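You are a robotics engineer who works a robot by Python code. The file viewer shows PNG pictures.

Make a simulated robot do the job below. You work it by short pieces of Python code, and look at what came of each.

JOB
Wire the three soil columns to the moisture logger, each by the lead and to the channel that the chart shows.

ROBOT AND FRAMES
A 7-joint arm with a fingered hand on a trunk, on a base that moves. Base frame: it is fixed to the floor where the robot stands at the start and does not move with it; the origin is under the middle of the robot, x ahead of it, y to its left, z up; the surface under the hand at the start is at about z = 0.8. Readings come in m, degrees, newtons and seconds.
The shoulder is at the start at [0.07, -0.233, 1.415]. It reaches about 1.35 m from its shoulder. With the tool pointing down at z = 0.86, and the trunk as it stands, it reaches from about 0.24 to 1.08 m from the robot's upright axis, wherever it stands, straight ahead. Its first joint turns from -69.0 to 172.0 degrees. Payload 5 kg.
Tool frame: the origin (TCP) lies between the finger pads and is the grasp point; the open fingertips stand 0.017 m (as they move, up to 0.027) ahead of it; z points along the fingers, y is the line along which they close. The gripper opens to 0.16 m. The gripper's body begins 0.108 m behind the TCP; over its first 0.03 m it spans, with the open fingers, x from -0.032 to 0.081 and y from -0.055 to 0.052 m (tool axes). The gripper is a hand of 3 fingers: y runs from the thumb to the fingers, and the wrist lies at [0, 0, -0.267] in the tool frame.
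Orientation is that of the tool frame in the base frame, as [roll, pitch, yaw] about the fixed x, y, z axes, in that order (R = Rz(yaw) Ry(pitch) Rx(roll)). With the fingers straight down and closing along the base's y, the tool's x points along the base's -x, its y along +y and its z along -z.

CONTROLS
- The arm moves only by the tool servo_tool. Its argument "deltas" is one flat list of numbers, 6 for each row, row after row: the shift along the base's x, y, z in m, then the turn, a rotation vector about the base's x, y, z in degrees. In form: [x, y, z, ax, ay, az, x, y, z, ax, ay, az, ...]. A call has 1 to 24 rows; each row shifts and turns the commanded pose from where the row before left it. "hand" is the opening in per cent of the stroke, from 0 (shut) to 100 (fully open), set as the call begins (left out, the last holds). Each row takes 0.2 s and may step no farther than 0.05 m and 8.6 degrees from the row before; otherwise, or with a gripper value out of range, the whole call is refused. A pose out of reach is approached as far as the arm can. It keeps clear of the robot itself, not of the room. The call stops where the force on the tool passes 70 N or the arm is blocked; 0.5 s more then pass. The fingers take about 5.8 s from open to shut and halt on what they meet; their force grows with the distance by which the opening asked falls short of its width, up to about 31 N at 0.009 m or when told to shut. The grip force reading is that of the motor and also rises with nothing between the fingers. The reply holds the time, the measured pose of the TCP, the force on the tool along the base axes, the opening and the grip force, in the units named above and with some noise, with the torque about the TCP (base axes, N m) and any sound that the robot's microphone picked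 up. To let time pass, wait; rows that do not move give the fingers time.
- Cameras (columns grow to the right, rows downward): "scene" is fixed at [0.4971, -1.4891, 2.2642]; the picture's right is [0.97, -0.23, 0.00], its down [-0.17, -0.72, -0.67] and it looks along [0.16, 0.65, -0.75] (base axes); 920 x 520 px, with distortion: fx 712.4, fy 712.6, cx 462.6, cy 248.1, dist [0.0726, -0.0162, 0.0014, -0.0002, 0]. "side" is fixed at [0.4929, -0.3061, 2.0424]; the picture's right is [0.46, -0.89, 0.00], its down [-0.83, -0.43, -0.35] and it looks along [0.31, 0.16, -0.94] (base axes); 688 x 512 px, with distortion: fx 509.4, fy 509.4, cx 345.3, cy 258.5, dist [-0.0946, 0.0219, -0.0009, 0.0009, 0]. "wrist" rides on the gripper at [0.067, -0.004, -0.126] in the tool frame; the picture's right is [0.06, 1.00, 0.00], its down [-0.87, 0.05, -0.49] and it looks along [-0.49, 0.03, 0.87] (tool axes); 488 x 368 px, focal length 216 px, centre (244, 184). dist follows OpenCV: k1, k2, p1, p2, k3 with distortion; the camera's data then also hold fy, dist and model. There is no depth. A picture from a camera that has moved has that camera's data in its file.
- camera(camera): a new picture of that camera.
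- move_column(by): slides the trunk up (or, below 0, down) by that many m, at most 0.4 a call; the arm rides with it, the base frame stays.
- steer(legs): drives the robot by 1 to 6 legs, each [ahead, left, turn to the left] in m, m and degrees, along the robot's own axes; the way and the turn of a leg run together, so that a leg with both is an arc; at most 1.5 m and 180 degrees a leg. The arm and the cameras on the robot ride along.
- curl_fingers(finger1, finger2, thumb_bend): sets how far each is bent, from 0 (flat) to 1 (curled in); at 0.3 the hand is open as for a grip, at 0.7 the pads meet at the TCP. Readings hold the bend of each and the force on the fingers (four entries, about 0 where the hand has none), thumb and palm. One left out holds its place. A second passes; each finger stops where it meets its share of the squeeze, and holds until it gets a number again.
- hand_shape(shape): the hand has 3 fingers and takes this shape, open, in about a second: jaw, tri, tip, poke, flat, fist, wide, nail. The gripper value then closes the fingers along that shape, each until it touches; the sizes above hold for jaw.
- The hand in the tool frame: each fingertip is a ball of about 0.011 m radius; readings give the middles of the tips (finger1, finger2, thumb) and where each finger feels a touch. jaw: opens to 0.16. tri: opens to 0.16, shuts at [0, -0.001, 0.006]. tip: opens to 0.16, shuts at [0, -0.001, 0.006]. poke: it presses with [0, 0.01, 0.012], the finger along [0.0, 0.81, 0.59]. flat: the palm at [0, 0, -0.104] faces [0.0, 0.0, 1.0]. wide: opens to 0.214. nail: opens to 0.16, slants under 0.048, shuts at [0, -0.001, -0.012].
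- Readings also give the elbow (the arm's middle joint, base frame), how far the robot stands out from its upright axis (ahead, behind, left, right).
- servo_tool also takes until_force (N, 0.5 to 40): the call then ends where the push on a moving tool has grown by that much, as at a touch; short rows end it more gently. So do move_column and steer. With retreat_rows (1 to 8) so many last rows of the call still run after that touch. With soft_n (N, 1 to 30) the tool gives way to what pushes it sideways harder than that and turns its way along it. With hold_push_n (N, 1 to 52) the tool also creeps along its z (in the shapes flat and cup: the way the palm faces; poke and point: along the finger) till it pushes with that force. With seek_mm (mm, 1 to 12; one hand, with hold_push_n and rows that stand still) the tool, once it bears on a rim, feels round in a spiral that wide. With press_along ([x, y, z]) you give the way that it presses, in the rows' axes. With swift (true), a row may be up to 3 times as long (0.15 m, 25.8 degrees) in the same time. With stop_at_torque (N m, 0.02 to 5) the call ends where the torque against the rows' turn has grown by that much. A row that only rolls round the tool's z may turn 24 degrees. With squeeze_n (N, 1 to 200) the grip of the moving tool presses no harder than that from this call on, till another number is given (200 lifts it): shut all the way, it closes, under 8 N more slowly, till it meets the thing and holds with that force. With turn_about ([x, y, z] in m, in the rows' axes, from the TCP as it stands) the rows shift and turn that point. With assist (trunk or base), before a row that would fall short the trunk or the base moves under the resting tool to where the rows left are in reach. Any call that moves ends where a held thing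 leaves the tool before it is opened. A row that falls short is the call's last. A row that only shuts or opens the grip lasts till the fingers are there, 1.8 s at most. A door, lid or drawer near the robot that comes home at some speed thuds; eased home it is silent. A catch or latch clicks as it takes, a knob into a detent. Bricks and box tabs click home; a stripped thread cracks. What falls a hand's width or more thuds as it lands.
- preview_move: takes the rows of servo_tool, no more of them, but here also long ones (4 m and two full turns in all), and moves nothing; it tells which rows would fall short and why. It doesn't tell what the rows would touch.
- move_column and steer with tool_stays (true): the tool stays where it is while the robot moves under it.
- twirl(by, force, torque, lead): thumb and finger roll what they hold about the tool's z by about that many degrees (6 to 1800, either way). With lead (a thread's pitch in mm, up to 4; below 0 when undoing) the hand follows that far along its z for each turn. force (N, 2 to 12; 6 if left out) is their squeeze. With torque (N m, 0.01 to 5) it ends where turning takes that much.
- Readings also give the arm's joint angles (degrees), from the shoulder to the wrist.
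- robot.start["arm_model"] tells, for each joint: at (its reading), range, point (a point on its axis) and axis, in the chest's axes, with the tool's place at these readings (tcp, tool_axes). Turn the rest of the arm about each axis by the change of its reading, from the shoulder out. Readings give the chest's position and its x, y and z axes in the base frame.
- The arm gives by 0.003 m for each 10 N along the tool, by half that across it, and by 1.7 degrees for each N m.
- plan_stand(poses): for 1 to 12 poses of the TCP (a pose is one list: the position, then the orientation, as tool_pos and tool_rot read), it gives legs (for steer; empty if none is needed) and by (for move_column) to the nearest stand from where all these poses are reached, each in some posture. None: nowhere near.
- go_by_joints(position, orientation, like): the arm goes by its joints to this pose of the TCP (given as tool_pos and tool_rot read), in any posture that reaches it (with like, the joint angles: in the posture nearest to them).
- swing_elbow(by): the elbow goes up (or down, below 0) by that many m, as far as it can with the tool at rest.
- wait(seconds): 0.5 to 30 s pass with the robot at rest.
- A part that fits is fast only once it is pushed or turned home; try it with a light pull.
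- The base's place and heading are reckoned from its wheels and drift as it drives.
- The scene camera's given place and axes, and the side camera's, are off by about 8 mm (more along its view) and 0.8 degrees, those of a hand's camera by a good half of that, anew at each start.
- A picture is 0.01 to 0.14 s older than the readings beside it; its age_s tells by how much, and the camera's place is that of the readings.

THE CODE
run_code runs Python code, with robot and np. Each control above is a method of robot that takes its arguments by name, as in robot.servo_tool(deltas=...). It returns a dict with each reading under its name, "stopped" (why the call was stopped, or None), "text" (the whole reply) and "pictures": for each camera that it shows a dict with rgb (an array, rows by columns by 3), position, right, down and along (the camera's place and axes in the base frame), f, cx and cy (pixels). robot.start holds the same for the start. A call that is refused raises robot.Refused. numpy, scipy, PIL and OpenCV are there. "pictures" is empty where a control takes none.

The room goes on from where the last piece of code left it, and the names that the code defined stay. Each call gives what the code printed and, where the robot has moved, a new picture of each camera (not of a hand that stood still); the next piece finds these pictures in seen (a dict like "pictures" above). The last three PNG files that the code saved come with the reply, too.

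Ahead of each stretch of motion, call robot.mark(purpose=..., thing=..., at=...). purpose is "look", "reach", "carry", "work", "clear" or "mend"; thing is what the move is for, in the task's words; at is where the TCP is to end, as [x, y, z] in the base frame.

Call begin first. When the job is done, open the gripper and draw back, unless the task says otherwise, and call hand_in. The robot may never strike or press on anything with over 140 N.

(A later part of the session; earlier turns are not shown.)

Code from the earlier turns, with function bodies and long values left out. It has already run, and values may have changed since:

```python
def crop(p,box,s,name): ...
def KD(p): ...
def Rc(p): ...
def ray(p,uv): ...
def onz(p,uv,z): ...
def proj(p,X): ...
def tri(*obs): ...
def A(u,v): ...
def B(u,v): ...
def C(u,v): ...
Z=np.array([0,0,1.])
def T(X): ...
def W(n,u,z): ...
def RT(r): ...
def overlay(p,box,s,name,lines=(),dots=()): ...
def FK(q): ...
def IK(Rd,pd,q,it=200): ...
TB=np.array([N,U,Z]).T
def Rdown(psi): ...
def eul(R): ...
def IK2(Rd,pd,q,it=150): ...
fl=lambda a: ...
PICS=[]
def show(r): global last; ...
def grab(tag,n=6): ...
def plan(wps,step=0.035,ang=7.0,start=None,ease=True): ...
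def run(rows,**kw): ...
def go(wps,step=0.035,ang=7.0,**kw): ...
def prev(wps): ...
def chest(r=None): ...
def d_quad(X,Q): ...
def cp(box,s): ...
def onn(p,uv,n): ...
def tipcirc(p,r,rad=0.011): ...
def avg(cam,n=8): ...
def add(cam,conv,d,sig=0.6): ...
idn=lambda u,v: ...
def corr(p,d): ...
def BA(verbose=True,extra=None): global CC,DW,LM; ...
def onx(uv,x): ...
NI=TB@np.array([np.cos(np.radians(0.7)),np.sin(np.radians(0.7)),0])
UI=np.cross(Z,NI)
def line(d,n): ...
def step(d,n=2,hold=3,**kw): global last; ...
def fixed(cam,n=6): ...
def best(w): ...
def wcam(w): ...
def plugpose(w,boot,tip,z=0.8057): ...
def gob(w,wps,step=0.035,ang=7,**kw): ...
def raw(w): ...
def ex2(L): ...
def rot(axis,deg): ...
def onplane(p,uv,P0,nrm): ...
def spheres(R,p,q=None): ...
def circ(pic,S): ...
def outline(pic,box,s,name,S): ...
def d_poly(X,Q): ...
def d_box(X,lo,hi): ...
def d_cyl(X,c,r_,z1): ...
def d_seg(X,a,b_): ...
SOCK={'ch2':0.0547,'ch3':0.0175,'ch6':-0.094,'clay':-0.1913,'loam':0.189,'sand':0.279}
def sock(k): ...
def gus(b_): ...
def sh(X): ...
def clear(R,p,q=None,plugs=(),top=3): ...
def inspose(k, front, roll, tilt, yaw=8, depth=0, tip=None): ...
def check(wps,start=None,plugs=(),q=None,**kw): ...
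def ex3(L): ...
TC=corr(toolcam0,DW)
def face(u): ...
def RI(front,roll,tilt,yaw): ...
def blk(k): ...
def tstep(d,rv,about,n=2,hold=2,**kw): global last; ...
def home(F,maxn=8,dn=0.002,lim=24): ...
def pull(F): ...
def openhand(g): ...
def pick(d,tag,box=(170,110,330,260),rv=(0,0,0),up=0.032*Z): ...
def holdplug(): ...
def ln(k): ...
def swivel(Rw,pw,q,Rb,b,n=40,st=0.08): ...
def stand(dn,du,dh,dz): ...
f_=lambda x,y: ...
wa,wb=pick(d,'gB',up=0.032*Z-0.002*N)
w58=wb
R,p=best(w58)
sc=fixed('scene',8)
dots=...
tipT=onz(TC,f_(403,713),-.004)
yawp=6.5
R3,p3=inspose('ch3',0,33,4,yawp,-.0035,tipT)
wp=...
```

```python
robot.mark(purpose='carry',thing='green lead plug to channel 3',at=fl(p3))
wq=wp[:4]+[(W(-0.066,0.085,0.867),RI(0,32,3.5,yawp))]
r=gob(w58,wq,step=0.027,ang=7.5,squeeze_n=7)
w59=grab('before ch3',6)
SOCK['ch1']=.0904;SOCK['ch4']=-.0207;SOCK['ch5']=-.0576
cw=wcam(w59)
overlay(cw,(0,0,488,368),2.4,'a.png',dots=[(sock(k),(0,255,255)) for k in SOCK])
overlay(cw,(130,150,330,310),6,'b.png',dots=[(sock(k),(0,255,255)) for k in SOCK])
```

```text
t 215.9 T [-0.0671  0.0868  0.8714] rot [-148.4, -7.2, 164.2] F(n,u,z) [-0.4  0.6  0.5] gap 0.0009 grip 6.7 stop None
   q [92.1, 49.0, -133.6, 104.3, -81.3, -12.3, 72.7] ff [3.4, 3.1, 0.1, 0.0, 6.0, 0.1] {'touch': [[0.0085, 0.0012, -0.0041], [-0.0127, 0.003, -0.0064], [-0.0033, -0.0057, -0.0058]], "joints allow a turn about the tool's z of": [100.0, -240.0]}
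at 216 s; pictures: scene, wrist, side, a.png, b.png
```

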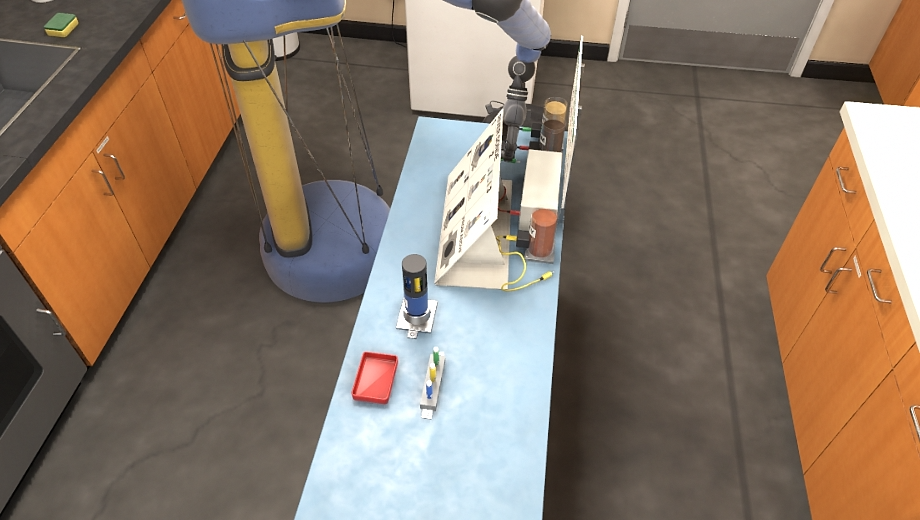

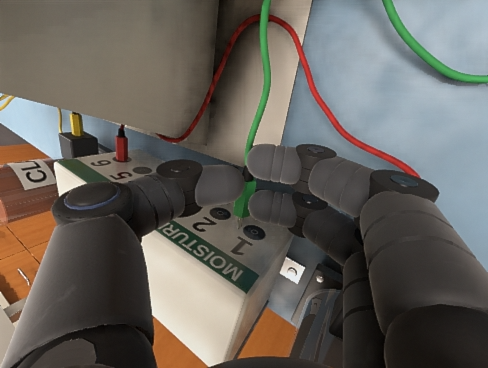

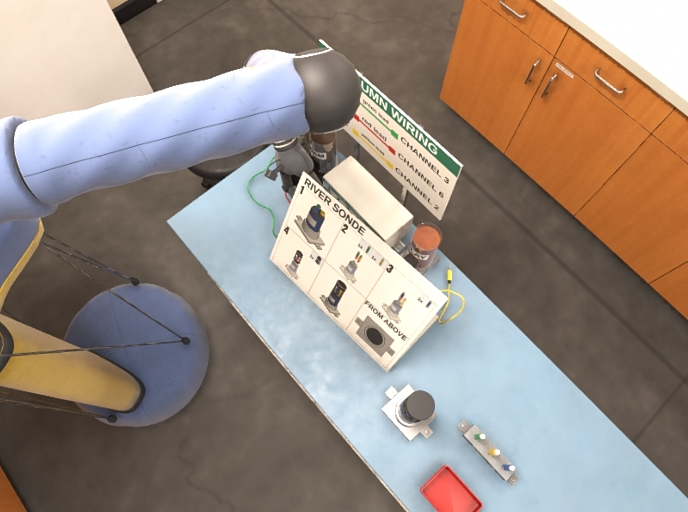

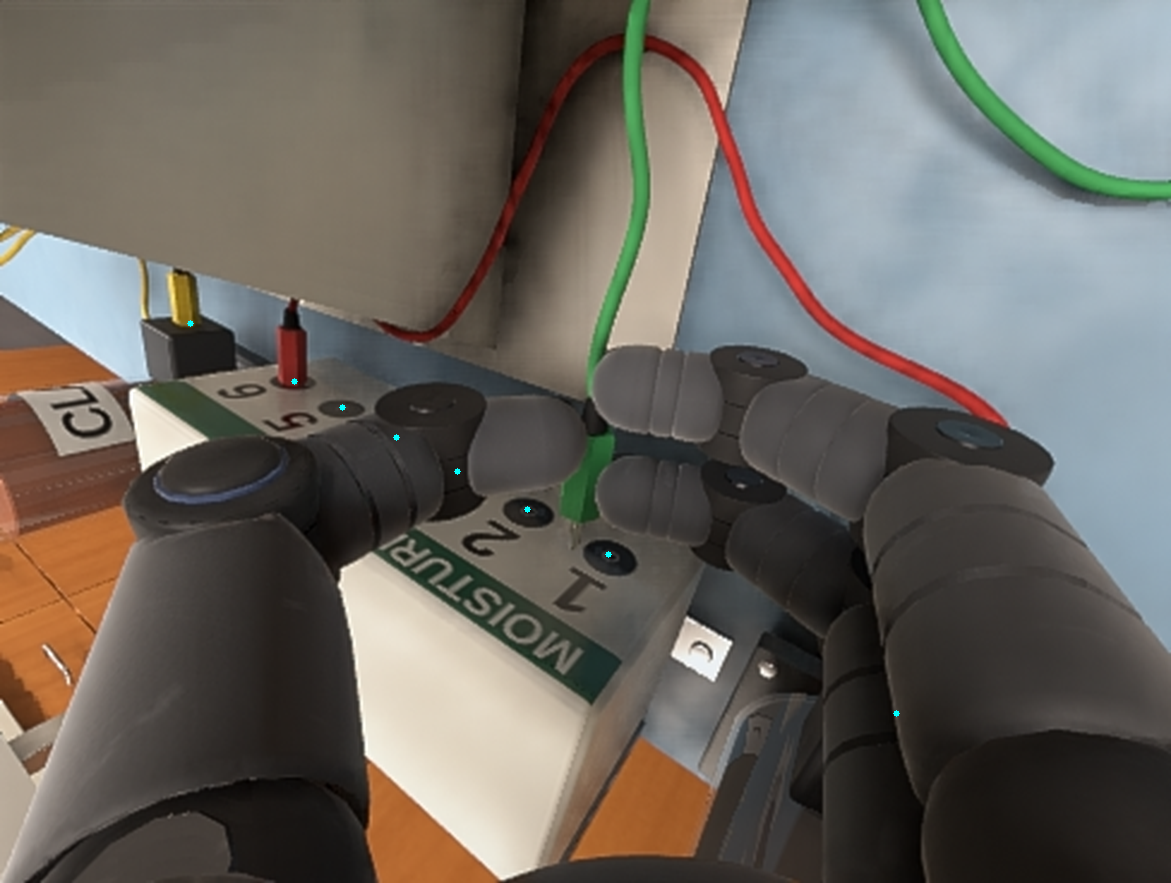

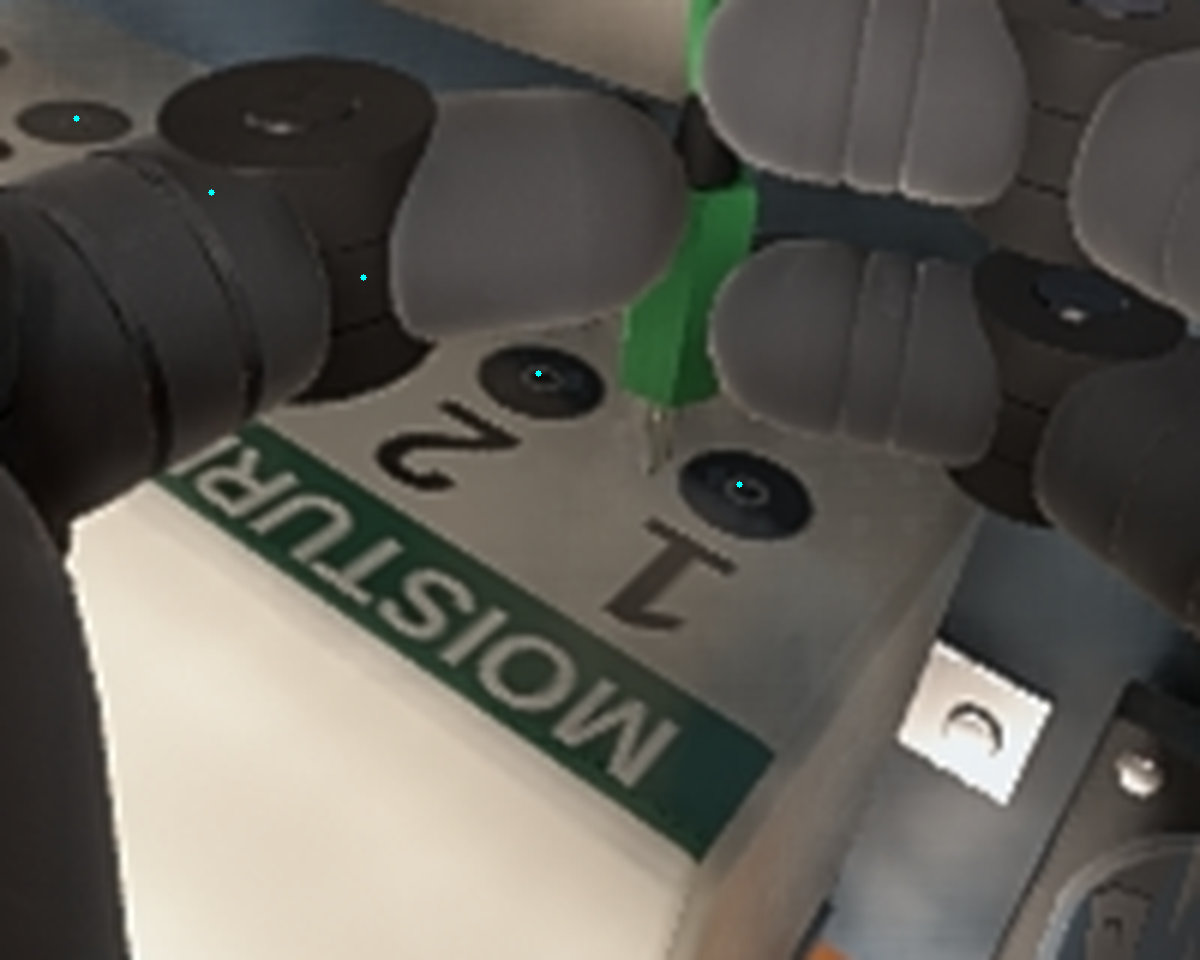

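```python
g_=lambda x,y:(130+x/6-.5,150+y/6-.5)
for k,px in(('ch1',(745,493)),('ch2',(543,380)),('ch5',(75,121))):
    for dn in(0,.0012): print(k,dn,TB.T@(onplane(cw,g_(*px),sock(k)+dn*NI,NI)-sock(k)))
tipT=onz(TC,g_(651,476),-.004);rT=onz(TC,g_(710,178),-.004);print(tipT,rT)
yawp=np.degrees(np.arctan2(rT[1]-tipT[1],rT[0]-tipT[0]));print(yawp)
HAND=holdplug()
R3,p3=inspose('ch3',0,33,3.5,yawp,-.003,tipT);p3=p3+0.0008*UI
wq=[(p3+0.007*Z+0.03*UI-0.004*NI,R3),(p3,R3)]
check(wq,start=best(w59),plugs=['loam'])
```

```text
ch1 0 [-0.      0.0017  0.0011]
ch1 0.0012 [ 0.0012  0.0012 -0.0004]
ch2 0 [-0.      0.0016  0.0009]
ch2 0.0012 [ 0.0012  0.0007 -0.0007]
ch5 0 [-0.      0.001   0.0009]
ch5 0.0012 [ 0.0012 -0.0011 -0.0006]
[-0.0421 -0.0046 -0.004 ] [-0.0008 -0.0007 -0.004 ]
5.4635785455543555
{'logger': (3.0, 'pin', [-0.051, 0.015, 0.84]), 'plug loam': (31.4, 'f-1', [-0.064, 0.077, 0.864]), 'table': (20.9, 'f-1', [-0.051, 0.015, 0.84]), 'gusL': (7.0, 'thumb', [-0.051, 0.015, 0.84]), 'poster': (9.2, 'cam', [-0.051, 0.015, 0.84])} [  90.   53. -136.   99.  -77.  -16.   65.]
at 216 s; pictures: none, as the robot has not moved
```

```python
p3=p3+0.0004*UI
wq=[(p3+0.007*Z+0.03*UI-0.004*NI,R3),(p3,R3)]
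r=gob(w59,wq,step=0.008,ang=3,until_force=4)
w60=grab('ch3 pre',8)
cw=wcam(w60);R,p=best(w60);print(T(p+R@tipT),T(sock('ch3')))
overlay(cw,(200,190,290,270),12,'b.png',dots=[(sock(k),(0,255,255)) for k in SOCK],lines=ln('ch3'))
im=np.clip(w60['rgb'].astype(float)*1.8,0,255).astype(np.uint8)
crop(dict(rgb=im),(200,190,290,270),12,'c.png')
sc=fixed('scene',6);overlay(sc,(485,140,545,220),10,'a.png',dots=[(sock('ch3'),(0,255,255)),(p+R@tipT,(255,0,255))])
```

```text
t 219.8 T [-0.0518  0.0139  0.8368] rot [-147.7, -6.4, 164.2] F(n,u,z) [-0.2 -0.1 -0.6] gap 0.0009 grip 5.8 stop None
   q [90.5, 53.1, -136.4, 100.0, -76.9, -16.4, 66.0] ff [3.5, 3.1, 0.0, 0.0, 6.0, 0.0] {'touch': [[0.0076, 0.0013, -0.0034], [-0.013, 0.0037, -0.0062], [-0.003, -0.0059, -0.0061]], "joints allow a turn about the tool's z of": [110.0, -240.0]}
[-0.009   0.0169  0.838 ] [-0.0057  0.0163  0.8415]
at 220 s; pictures: scene, wrist, side, b.png, c.png, a.png
```

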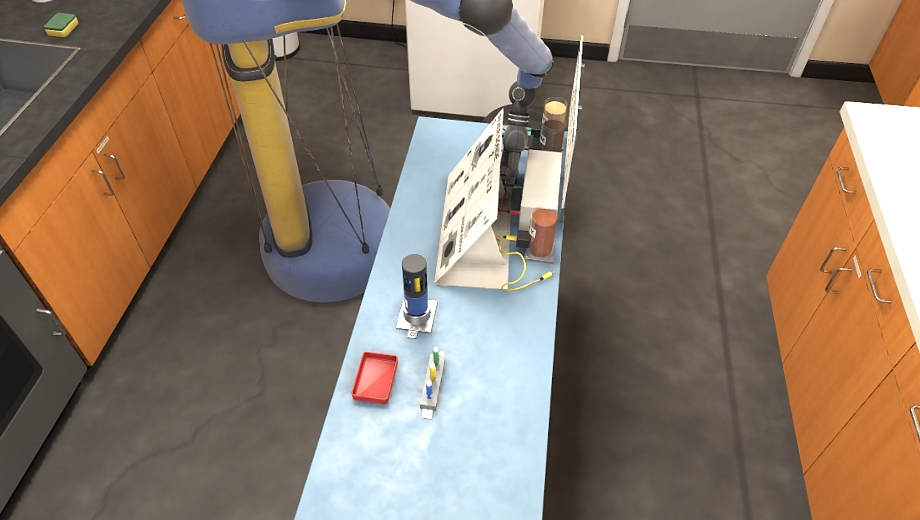

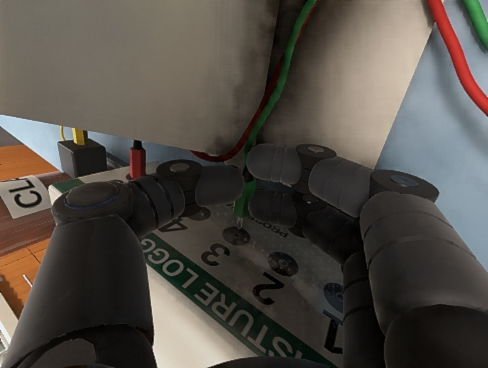

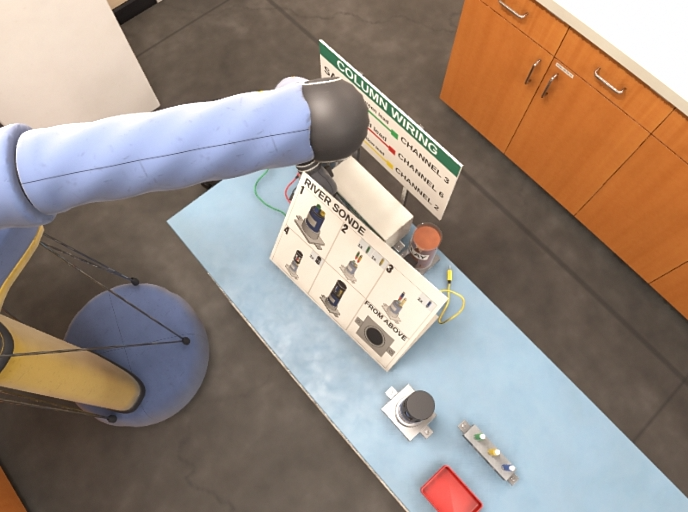

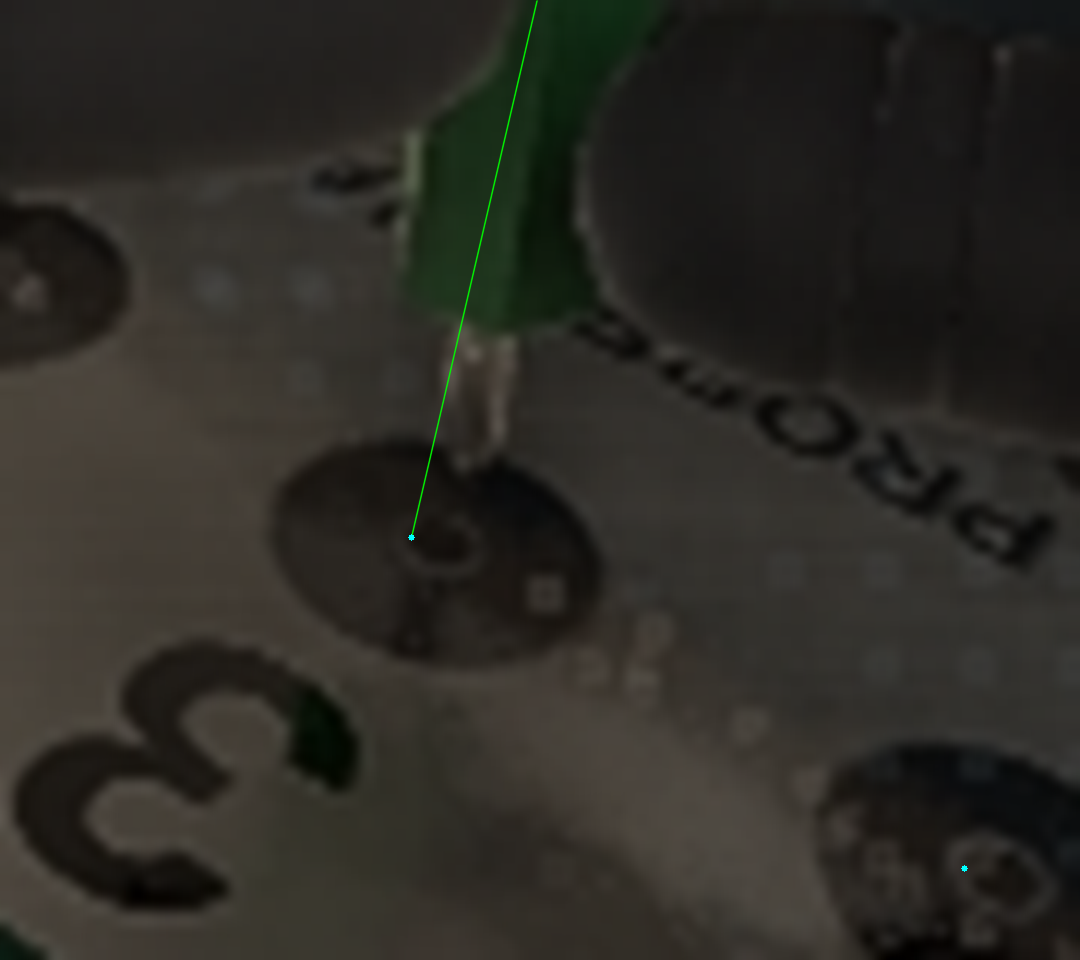

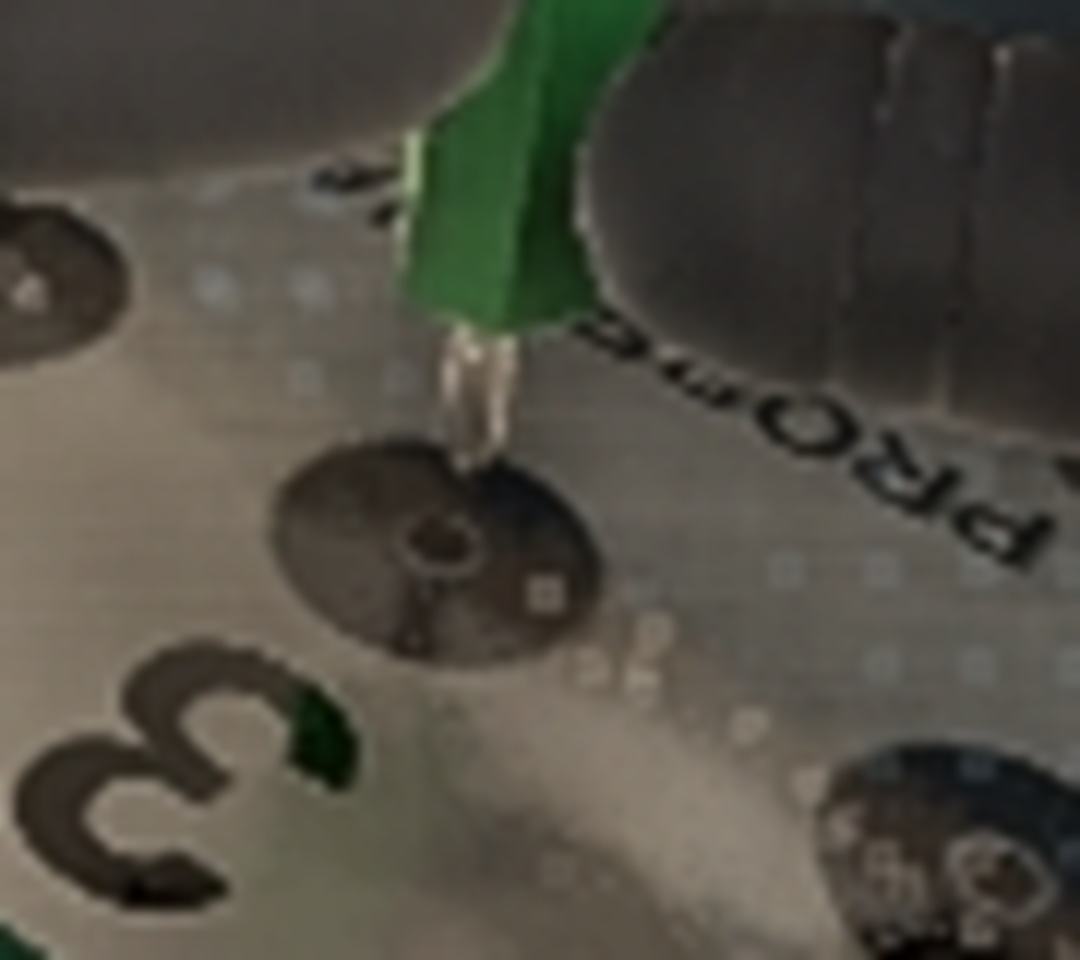

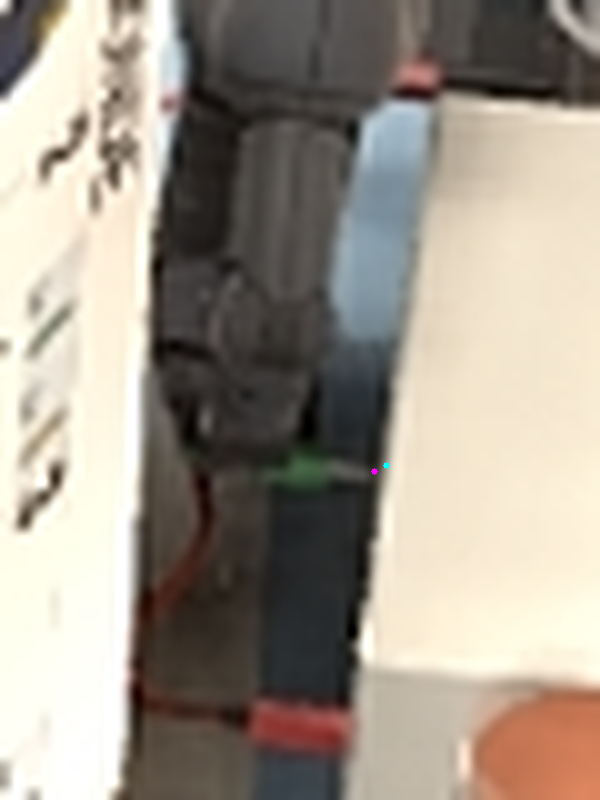

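```python
h_=lambda x,y:(200+x/12-.5,190+y/12-.5)
print(T(RT(w60['read'])[1]),T(p))
tipT=onz(TC,h_(470,470),-.004);print(tipT,T(p+R@tipT))
for k,px in(('ch3',(441,543)),('ch3',(437,550)),('ch2',(1000,878))):
    for dn in(0,.0006,.0012): 
        H_=onplane(cw,h_(*px),sock(k)+dn*NI,NI);print(k,dn,TB.T@(H_-sock(k)),TB.T@(H_-p-R@tipT))
print([ (robot.camera(camera='wrist')['pictures']['wrist']['position']) for i in range(3)], w60['position'])
```

```text
[-0.0518  0.0139  0.8368] [-0.0514  0.0144  0.8368]
[-0.0419 -0.0041 -0.004 ] [-0.0093  0.0173  0.8377]
ch3 0 [-0.      0.0016 -0.0009] [0.0036 0.0006 0.0029]
ch3 0.0006 [ 0.0006  0.0013 -0.0016] [0.0042 0.0003 0.0022]
ch3 0.0012 [ 0.0012  0.001  -0.0022] [0.0048 0.     0.0016]
ch3 0 [-0.      0.0018 -0.0002] [0.0036 0.0008 0.0036]
ch3 0.0006 [ 0.0006  0.0015 -0.0009] [0.0042 0.0005 0.0029]
ch3 0.0012 [ 0.0012  0.0012 -0.0015] [0.0048 0.0002 0.0023]
ch2 0 [-0.      0.0019 -0.0008] [0.0032 0.038  0.003 ]
ch2 0.0006 [ 0.0006  0.0018 -0.0014] [0.0038 0.0379 0.0023]
ch2 0.0012 [ 0.0012  0.0017 -0.0021] [0.0044 0.0378 0.0017]
[array([0.9451, 0.0539, 0.9524]), array([0.9451, 0.0539, 0.9524]), array([0.9451, 0.0539, 0.9524])] [0.9451 0.0539 0.9524]
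at 220 s; pictures: none, as the robot has not moved
```

```python
robot.mark(purpose='work',thing='green lead plug into channel 3',at=fl(p3+0.0165*NI))
r=run(line(0.0012*NI+0.0007*UI+0.003*Z,2),until_force=3)
w61=grab('ch3 pre2',8)
cw=wcam(w61);R,p=best(w61);print(T(p+R@tipT),T(sock('ch3')))
def bright(w,k=1.8): q=dict(w);q['rgb']=np.clip(w['rgb'].astype(float)*k,0,255).astype(np.uint8);return q
overlay(bright(cw),(200,190,290,270),12,'b.png',lines=[([p+R@tipT,p+R@tipT+0.0024*NI],(0,255,0))])
```

```text
t 220.7 T [-0.0515  0.0137  0.8405] rot [-147.7, -6.4, 164.2] F(n,u,z) [ 0.8 -0.4  0.3] gap 0.0009 grip 6.9 stop None
   q [90.7, 53.2, -136.3, 100.2, -77.2, -16.3, 66.0] ff [3.8, 3.0, 0.0, 0.1, 5.9, 0.0] {'touch': [[0.0081, 0.0008, -0.0035], [-0.0128, 0.003, -0.0053], [-0.0028, -0.0054, -0.006]], "joints allow a turn about the tool's z of": [110.0, -240.0]}
[-0.0088  0.0166  0.8418] [-0.0057  0.0163  0.8415]
at 221 s; pictures: scene, wrist, side, b.png
```

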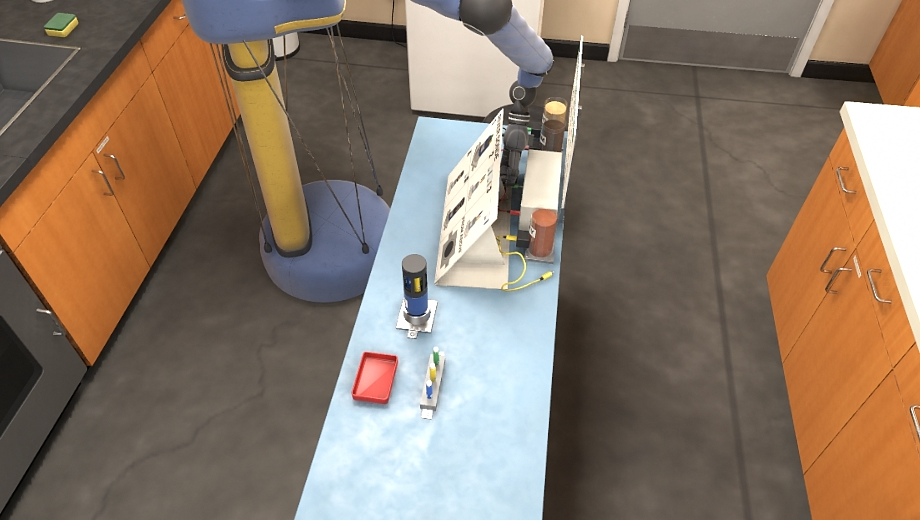

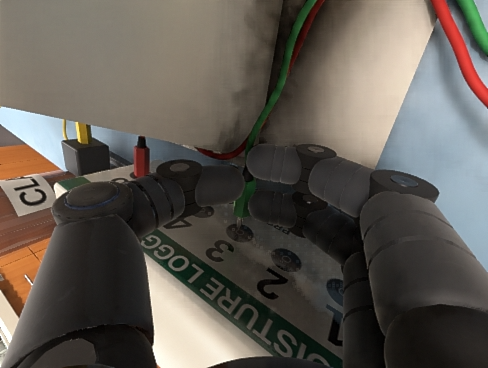

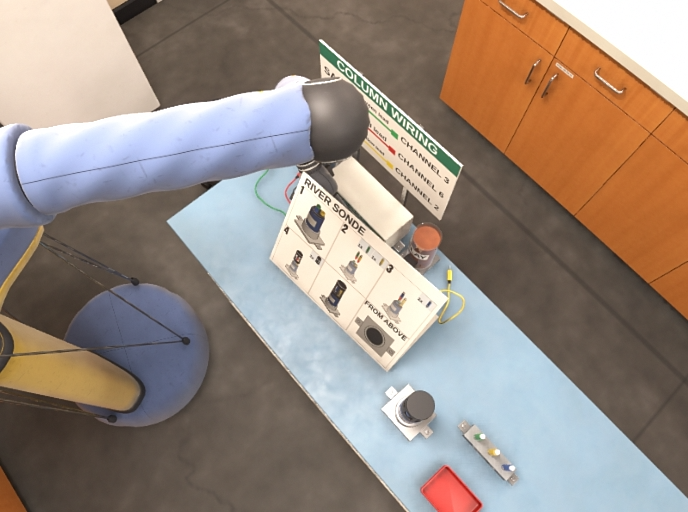

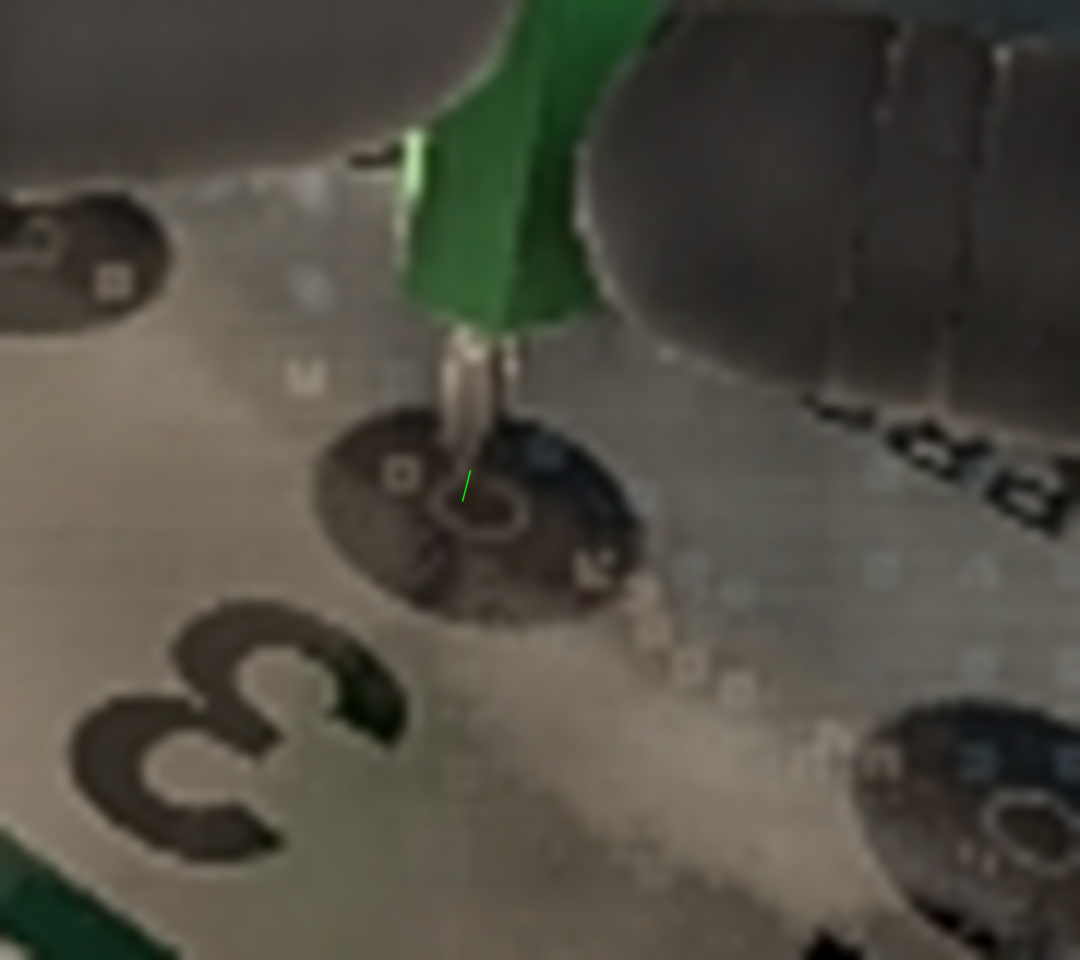

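```python
H_=onplane(cw,h_(480,506),sock('ch3')-0.0003*NI,NI);d=H_-p-R@tipT;print(TB.T@d)
dl=d-(d@NI)*NI
r=run(np.vstack([line(dl+0.0005*NI,1),line(0.009*NI,6)]),until_force=3)
w62=grab('ch3 feed',8)
cw=wcam(w62);R,p=best(w62);print(T(p+R@tipT),(p+R@tipT-sock('ch3'))@NI)
crop(bright(w62),(200,170,290,260),11,'b.png')
```

```text
[ 0.0028  0.0009 -0.0009]
t 222.5 T [-0.0444  0.0159  0.84  ] rot [-147.7, -6.4, 164.1] F(n,u,z) [ 0.2 -0.5  0.2] gap 0.0007 grip 6.7 stop stopped in row 6: the force on the tool changed by as much as was asked; the commanded pose now lies on the row's line, as far along as the tool got
   q [90.5, 52.8, -135.9, 99.3, -77.2, -16.0, 65.6] ff [1.2, 3.1, 0.1, 0.0, 7.1, 0.1] {'touch': [[0.009, 0.0005, -0.0043], [-0.0109, 0.0026, -0.0058], [-0.0039, -0.0064, -0.0052]], "joints allow a turn about the tool's z of": [110.0, -240.0], 'stopped in row 6': "the force on the tool changed by as much as was asked; the commanded pose now lies on the row's line, as far along as the tool got"}
[-0.0021  0.0196  0.8407] 0.003641142206361768
at 222 s; pictures: scene, wrist, side, b.png
```

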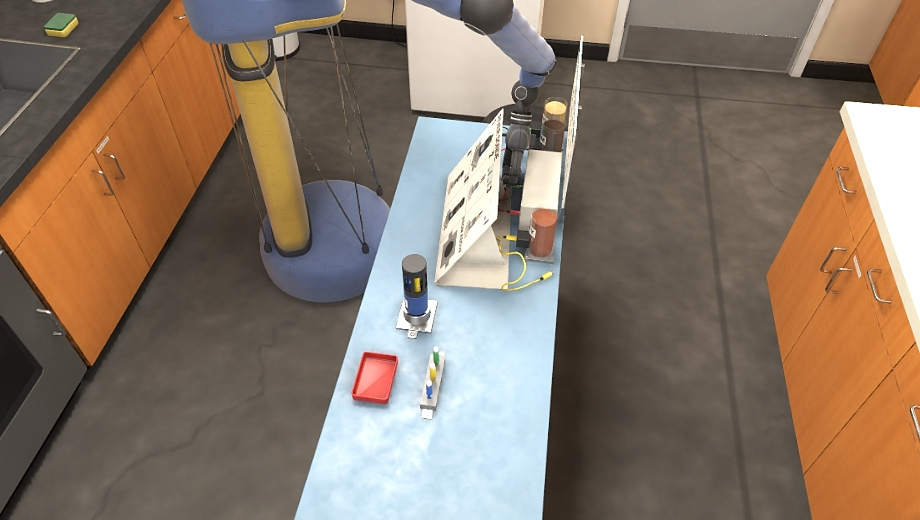

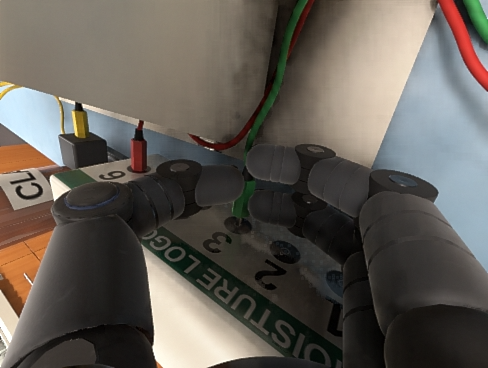

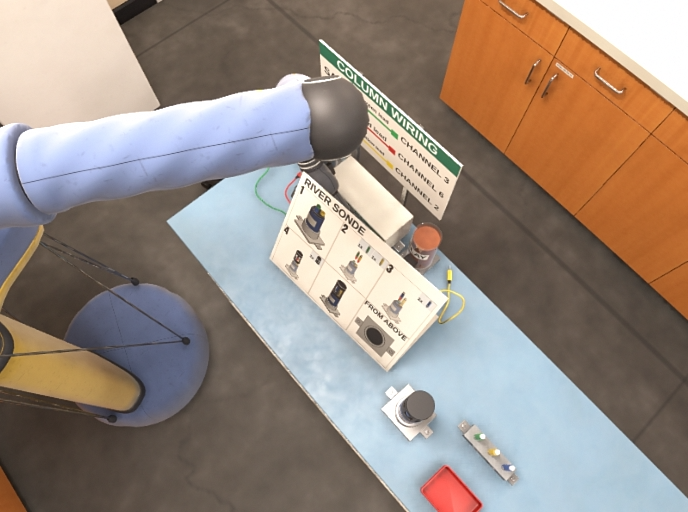

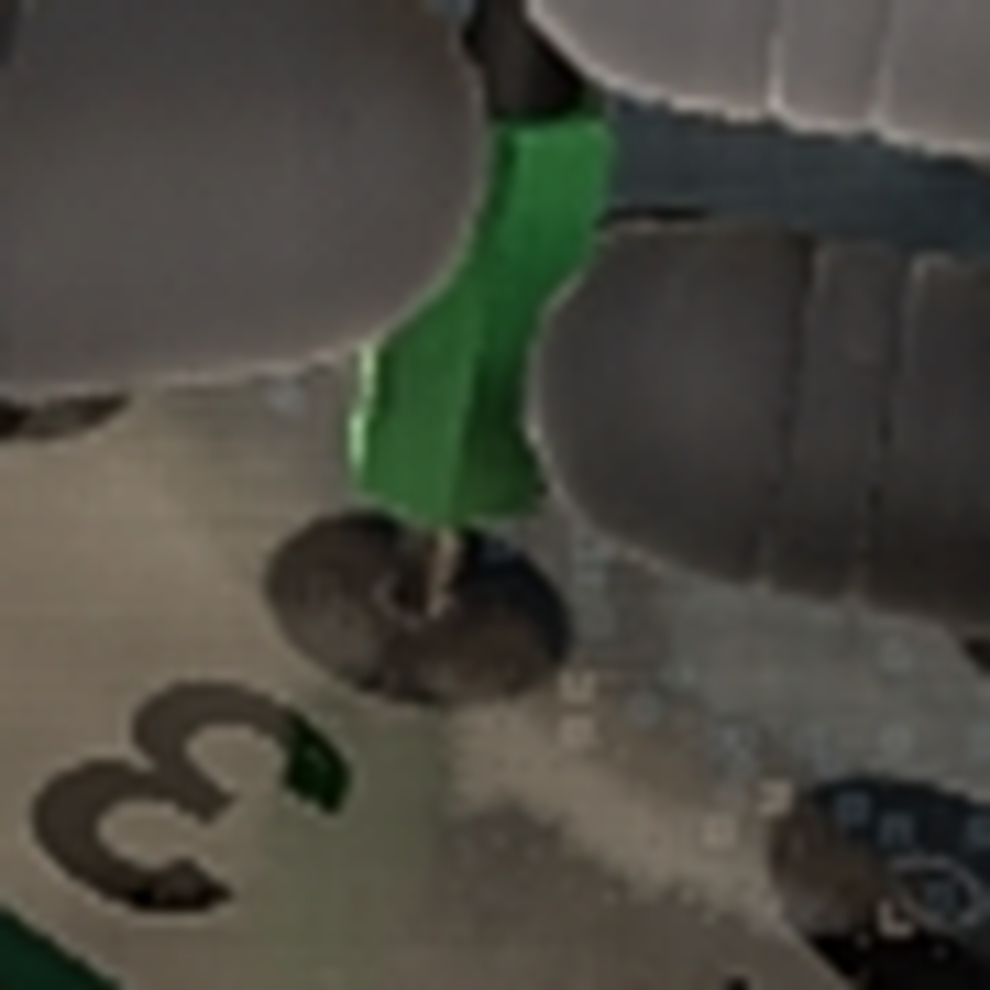

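```python
R,p=RT(last)
F=tstep(0.0018*NI-0.0003*UI,-1.0*UI,R@tipT,squeeze_n=13)
R,p=RT(last);snap=False
if abs(F[1])<4 and abs(F[2])<4 and F[0]>-10:
    F=tstep(0.0018*NI,-1.0*UI,R@tipT,squeeze_n=20)
    F,snap=home(F)
w63=grab('ch3 home',4)
R,p=best(w63);print(snap,(p+R@tipT-sock('ch3'))@NI)
crop(bright(w63),(200,160,290,250),11,'a.png')
if snap:
    F=pull(F)
    w64=grab('ch3 pull',4);R,p=best(w64);print((p+R@tipT-sock('ch3'))@NI,T(p+R@tipT))
    crop(bright(w64),(200,160,290,250),11,'b.png')
```

```text
223.4 [-0.0442  0.0156  0.8399] [-147.5, -5.7, 164.0] F [-3.3 -1.   0.8] M [-0.04 -0.05 -0.02] ff [4.8, 6.2, 0.0, 0.0, 12.5, 0.0] None None
224.3 [-0.0423  0.0165  0.8376] [-147.2, -4.5, 164.4] F [-2.8 -1.1  1.4] M [-0.   -0.04 -0.01] ff [5.7, 10.0, 0.0, 0.0, 19.3, 0.0] None None
225.2 [-0.0408  0.0153  0.8393] [-147.2, -4.6, 164.1] F [-5.4 -1.5 -0.4] M [-0.    0.01 -0.06] ff [6.9, 9.4, 0.0, 0.0, 20.1, 0.0] None []
226.1 [-0.0391  0.0167  0.8394] [-147.2, -4.6, 164.1] F [-8.3 -1.6  0.8] M [ 0.01 -0.02 -0.07] ff [8.4, 9.4, 0.1, 0.0, 19.8, 0.1] None []
227.0 [-0.0398  0.0152  0.8385] [-147.2, -4.6, 164.3] F [-11.8  -0.7   0.6] M [ 0.02 -0.06 -0.02] ff [11.0, 10.7, 0.1, 0.0, 19.4, 0.0] None []
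227.9 [-0.0393  0.0154  0.8395] [-147.2, -4.6, 164.3] F [-15.8   0.7   0.9] M [-0.03 -0.11 -0.01] ff [13.7, 11.5, 0.0, 0.0, 18.9, 0.0] None []
228.8 [-0.0371  0.015   0.8376] [-147.3, -4.7, 164.4] F [-16.8   2.3  -0.5] M [ 0.01 -0.04 -0.01] ff [16.1, 12.2, 0.0, 0.0, 19.0, 0.0] None []
229.7 [-0.0348  0.0155  0.8392] [-147.3, -4.6, 164.3] F [-17.5   1.    0.3] M [-0.01 -0.11 -0.03] ff [16.4, 11.8, 0.1, 0.0, 19.1, 0.1] None ['heard: snap']
230.4 [-0.0347  0.0155  0.8391] [-147.2, -4.6, 164.3] F [-19.2   0.3   0.8] M [-0.   -0.15 -0.04] ff [18.5, 11.6, 0.0, 0.1, 19.3, 0.0] None []
231.1 [-0.0347  0.0155  0.8392] [-147.3, -4.8, 164.3] F [-24.8   1.   -0.6] M [ 0.01 -0.1  -0.06] ff [22.2, 12.0, 0.0, 0.0, 18.6, 0.0] None []
True 0.013424352830309537
232.6 [-0.0346  0.0161  0.8386] [-147.3, -4.4, 164.2] F [ 5.9 -0.8 -0. ] M [ 0.01  0.   -0.09] ff [2.7, 10.5, 0.0, 0.0, 20.8, 0.0] None []
0.012675232560014663 [0.007  0.0198 0.8409]
at 233 s; pictures: scene, wrist, side, a.png, b.png
```

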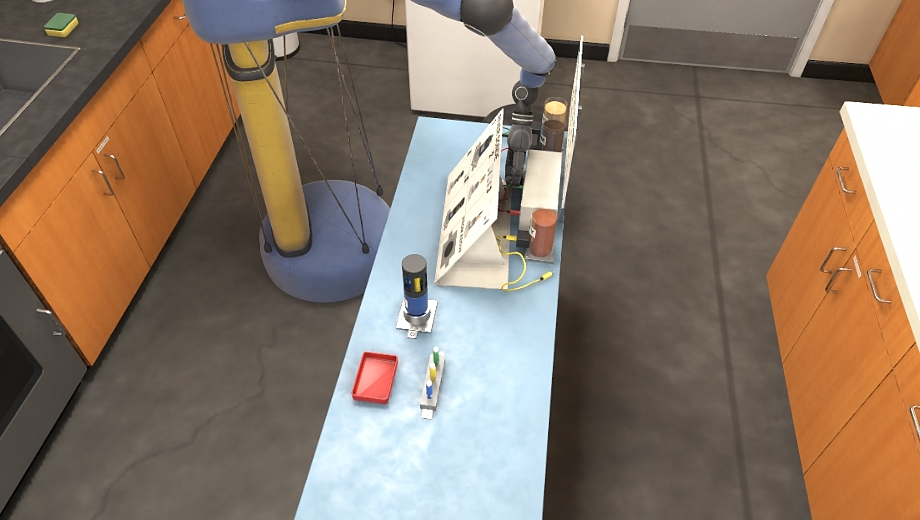

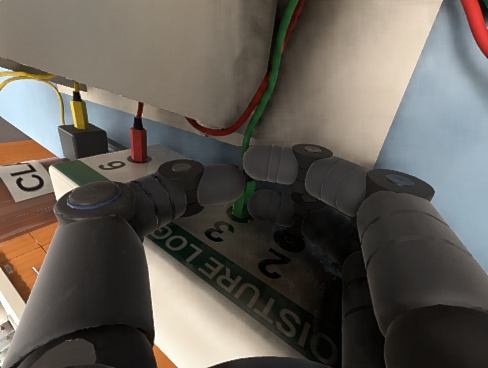

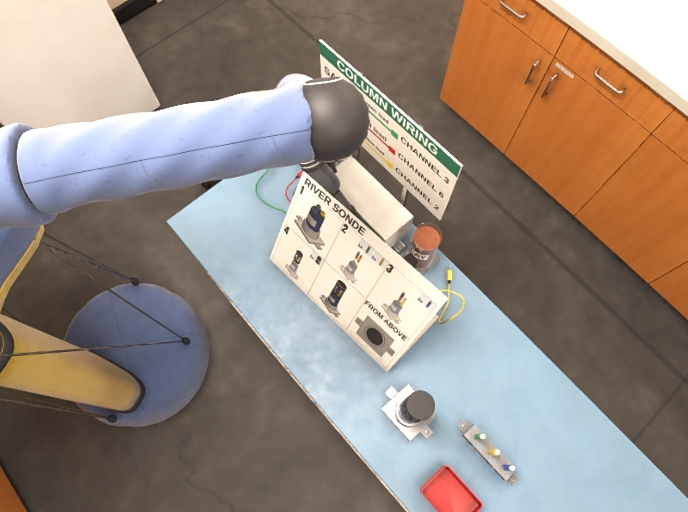

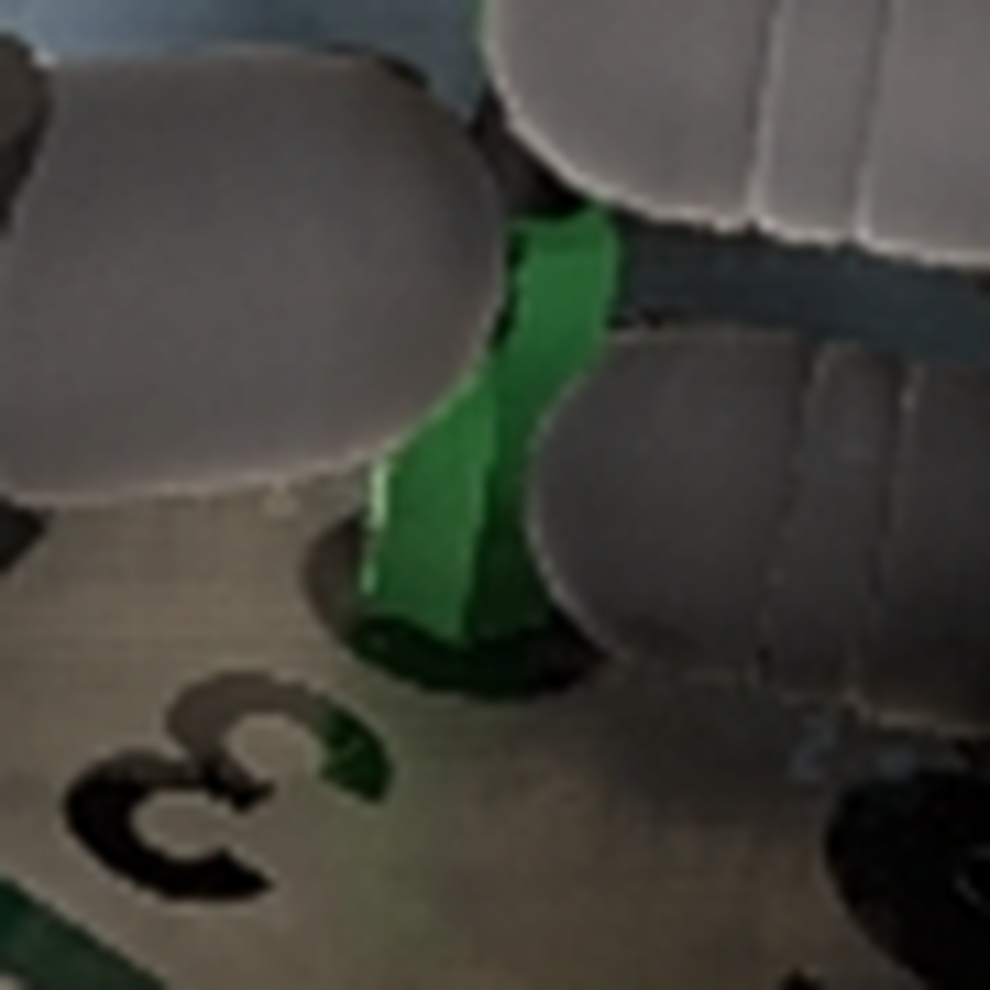

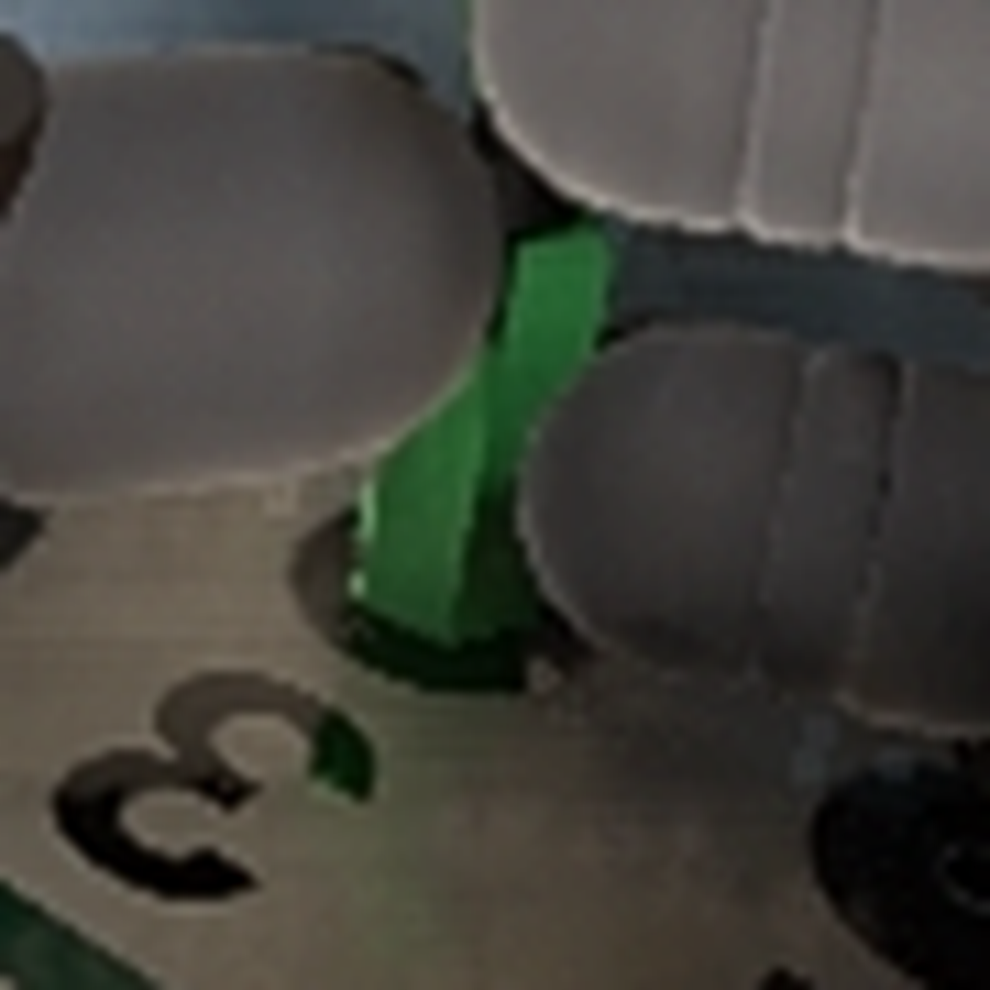

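```python
robot.mark(purpose='clear',thing='green lead plug in channel 3',at=fl(W(-0.005,0.06,0.975)))
r=run(line(0.002*NI,1),hand=12)
w65=grab('ch3 open',5);R,p=best(w65);up=-R[:,2];print(T(p))
crop(bright(w65),(170,100,330,260),6,'a.png')
HAND=openhand(0.009)
for psi in(216,220,224,230): print(psi,clear(Rdown(psi),W(0.080,-0.2865,0.7995),None,top=3))
ex=[(p+0.024*up-0.004*NI,RI(0,33,4,yawp)),(p+0.075*up-0.003*NI,RI(0,32,6,4)),(W(-0.012,0.072,0.945),RI(0,22,3,2)),(W(0.002,0.05,0.982),RI(0,6,0,0)),(W(0.008,-0.02,0.988),RI(0,0,0,2)),(W(0.018,-0.19,0.99),Rdown(190)),(W(0.045,-0.285,0.975),Rdown(208)),(W(0.076,-0.305,0.90),Rdown(222)),(W(0.082,-0.295,0.84),Rdown(224))]
check(ex[:2],start=(R,p),plugs=['ch3','loam'])
check(ex[2:5],start=ex[1][::-1])
check(ex[2:],start=ex[1][::-1],plugs=['clay'])
prev(ex)
```

```text
t 233.5 T [-0.0358  0.0155  0.8395] rot [-147.3, -4.5, 164.3] F(n,u,z) [ 1.  -0.7 -0.3] gap 0.0109 grip 0.1 stop None
   q [90.2, 53.0, -135.5, 99.1, -77.0, -17.8, 66.2] ff [0.1, 0.1, 0.0, 0.0, 0.1, 0.0] {"joints allow a turn about the tool's z of": [110.0, -240.0]}
[-0.0358  0.016   0.8391]
216 [(-9.7, 'cols', 'f-1'), (-2.2, 'table', 'f+1'), (13.4, 'blocks', 'f-1')]
220 [(-6.7, 'cols', 'f-1'), (-2.2, 'table', 'f+1'), (12.3, 'blocks', 'f-1')]
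224 [(-3.3, 'cols', 'f-1'), (-2.2, 'table', 'f+1'), (12.4, 'blocks', 'f-1')]
230 [(-2.2, 'table', 'f+1'), (2.5, 'cols', 'f-1'), (14.4, 'blocks', 'f-1')]
{'logger': (5.3, 'f-1', [-0.036, 0.016, 0.839]), 'plug ch3': (5.7, 'thumb', [-0.036, 0.016, 0.839]), 'table': (15.1, 'f-1', [-0.036, 0.016, 0.839]), 'gusL': (18.9, 'thumb', [-0.036, 0.016, 0.839]), 'poster': (15.9, 'cam', [-0.039, 0.027, 0.857])} [  95.   52. -133.  101.  -83.  -10.   66.]
{'logger': (4.0, 'f-1', [-0.03, 0.064, 0.914]), 'poster': (24.2, 'cam', [-0.009, 0.071, 0.952]), 'cols': (27.3, 'f-1', [-0.012, 0.072, 0.944])} [ 107.   81. -126.  102.  -71.   -1.   40.]
{'logger': (4.1, 'f-1', [-0.029, 0.064, 0.915]), 'poster': (24.0, 'cam', [-0.008, 0.071, 0.954]), 'cols': (4.1, 'f-1', [0.082, -0.295, 0.84]), 'chart': (35.4, 'j5', [0.082, -0.295, 0.84]), 'blocks': (33.8, 'f-1', [0.082, -0.295, 0.84]), 'table': (38.3, 'f+1', [0.082, -0.295, 0.84])} [  89.   75. -134.   62.  -49.   19.  -27.]
every row is in reach
fingertips at the last pose, as now bent (base frame): [[0.968, -0.346, 0.852], [0.996, -0.334, 0.851], [0.998, -0.378, 0.852]]
at 234 s; pictures: scene, wrist, side, a.png
```

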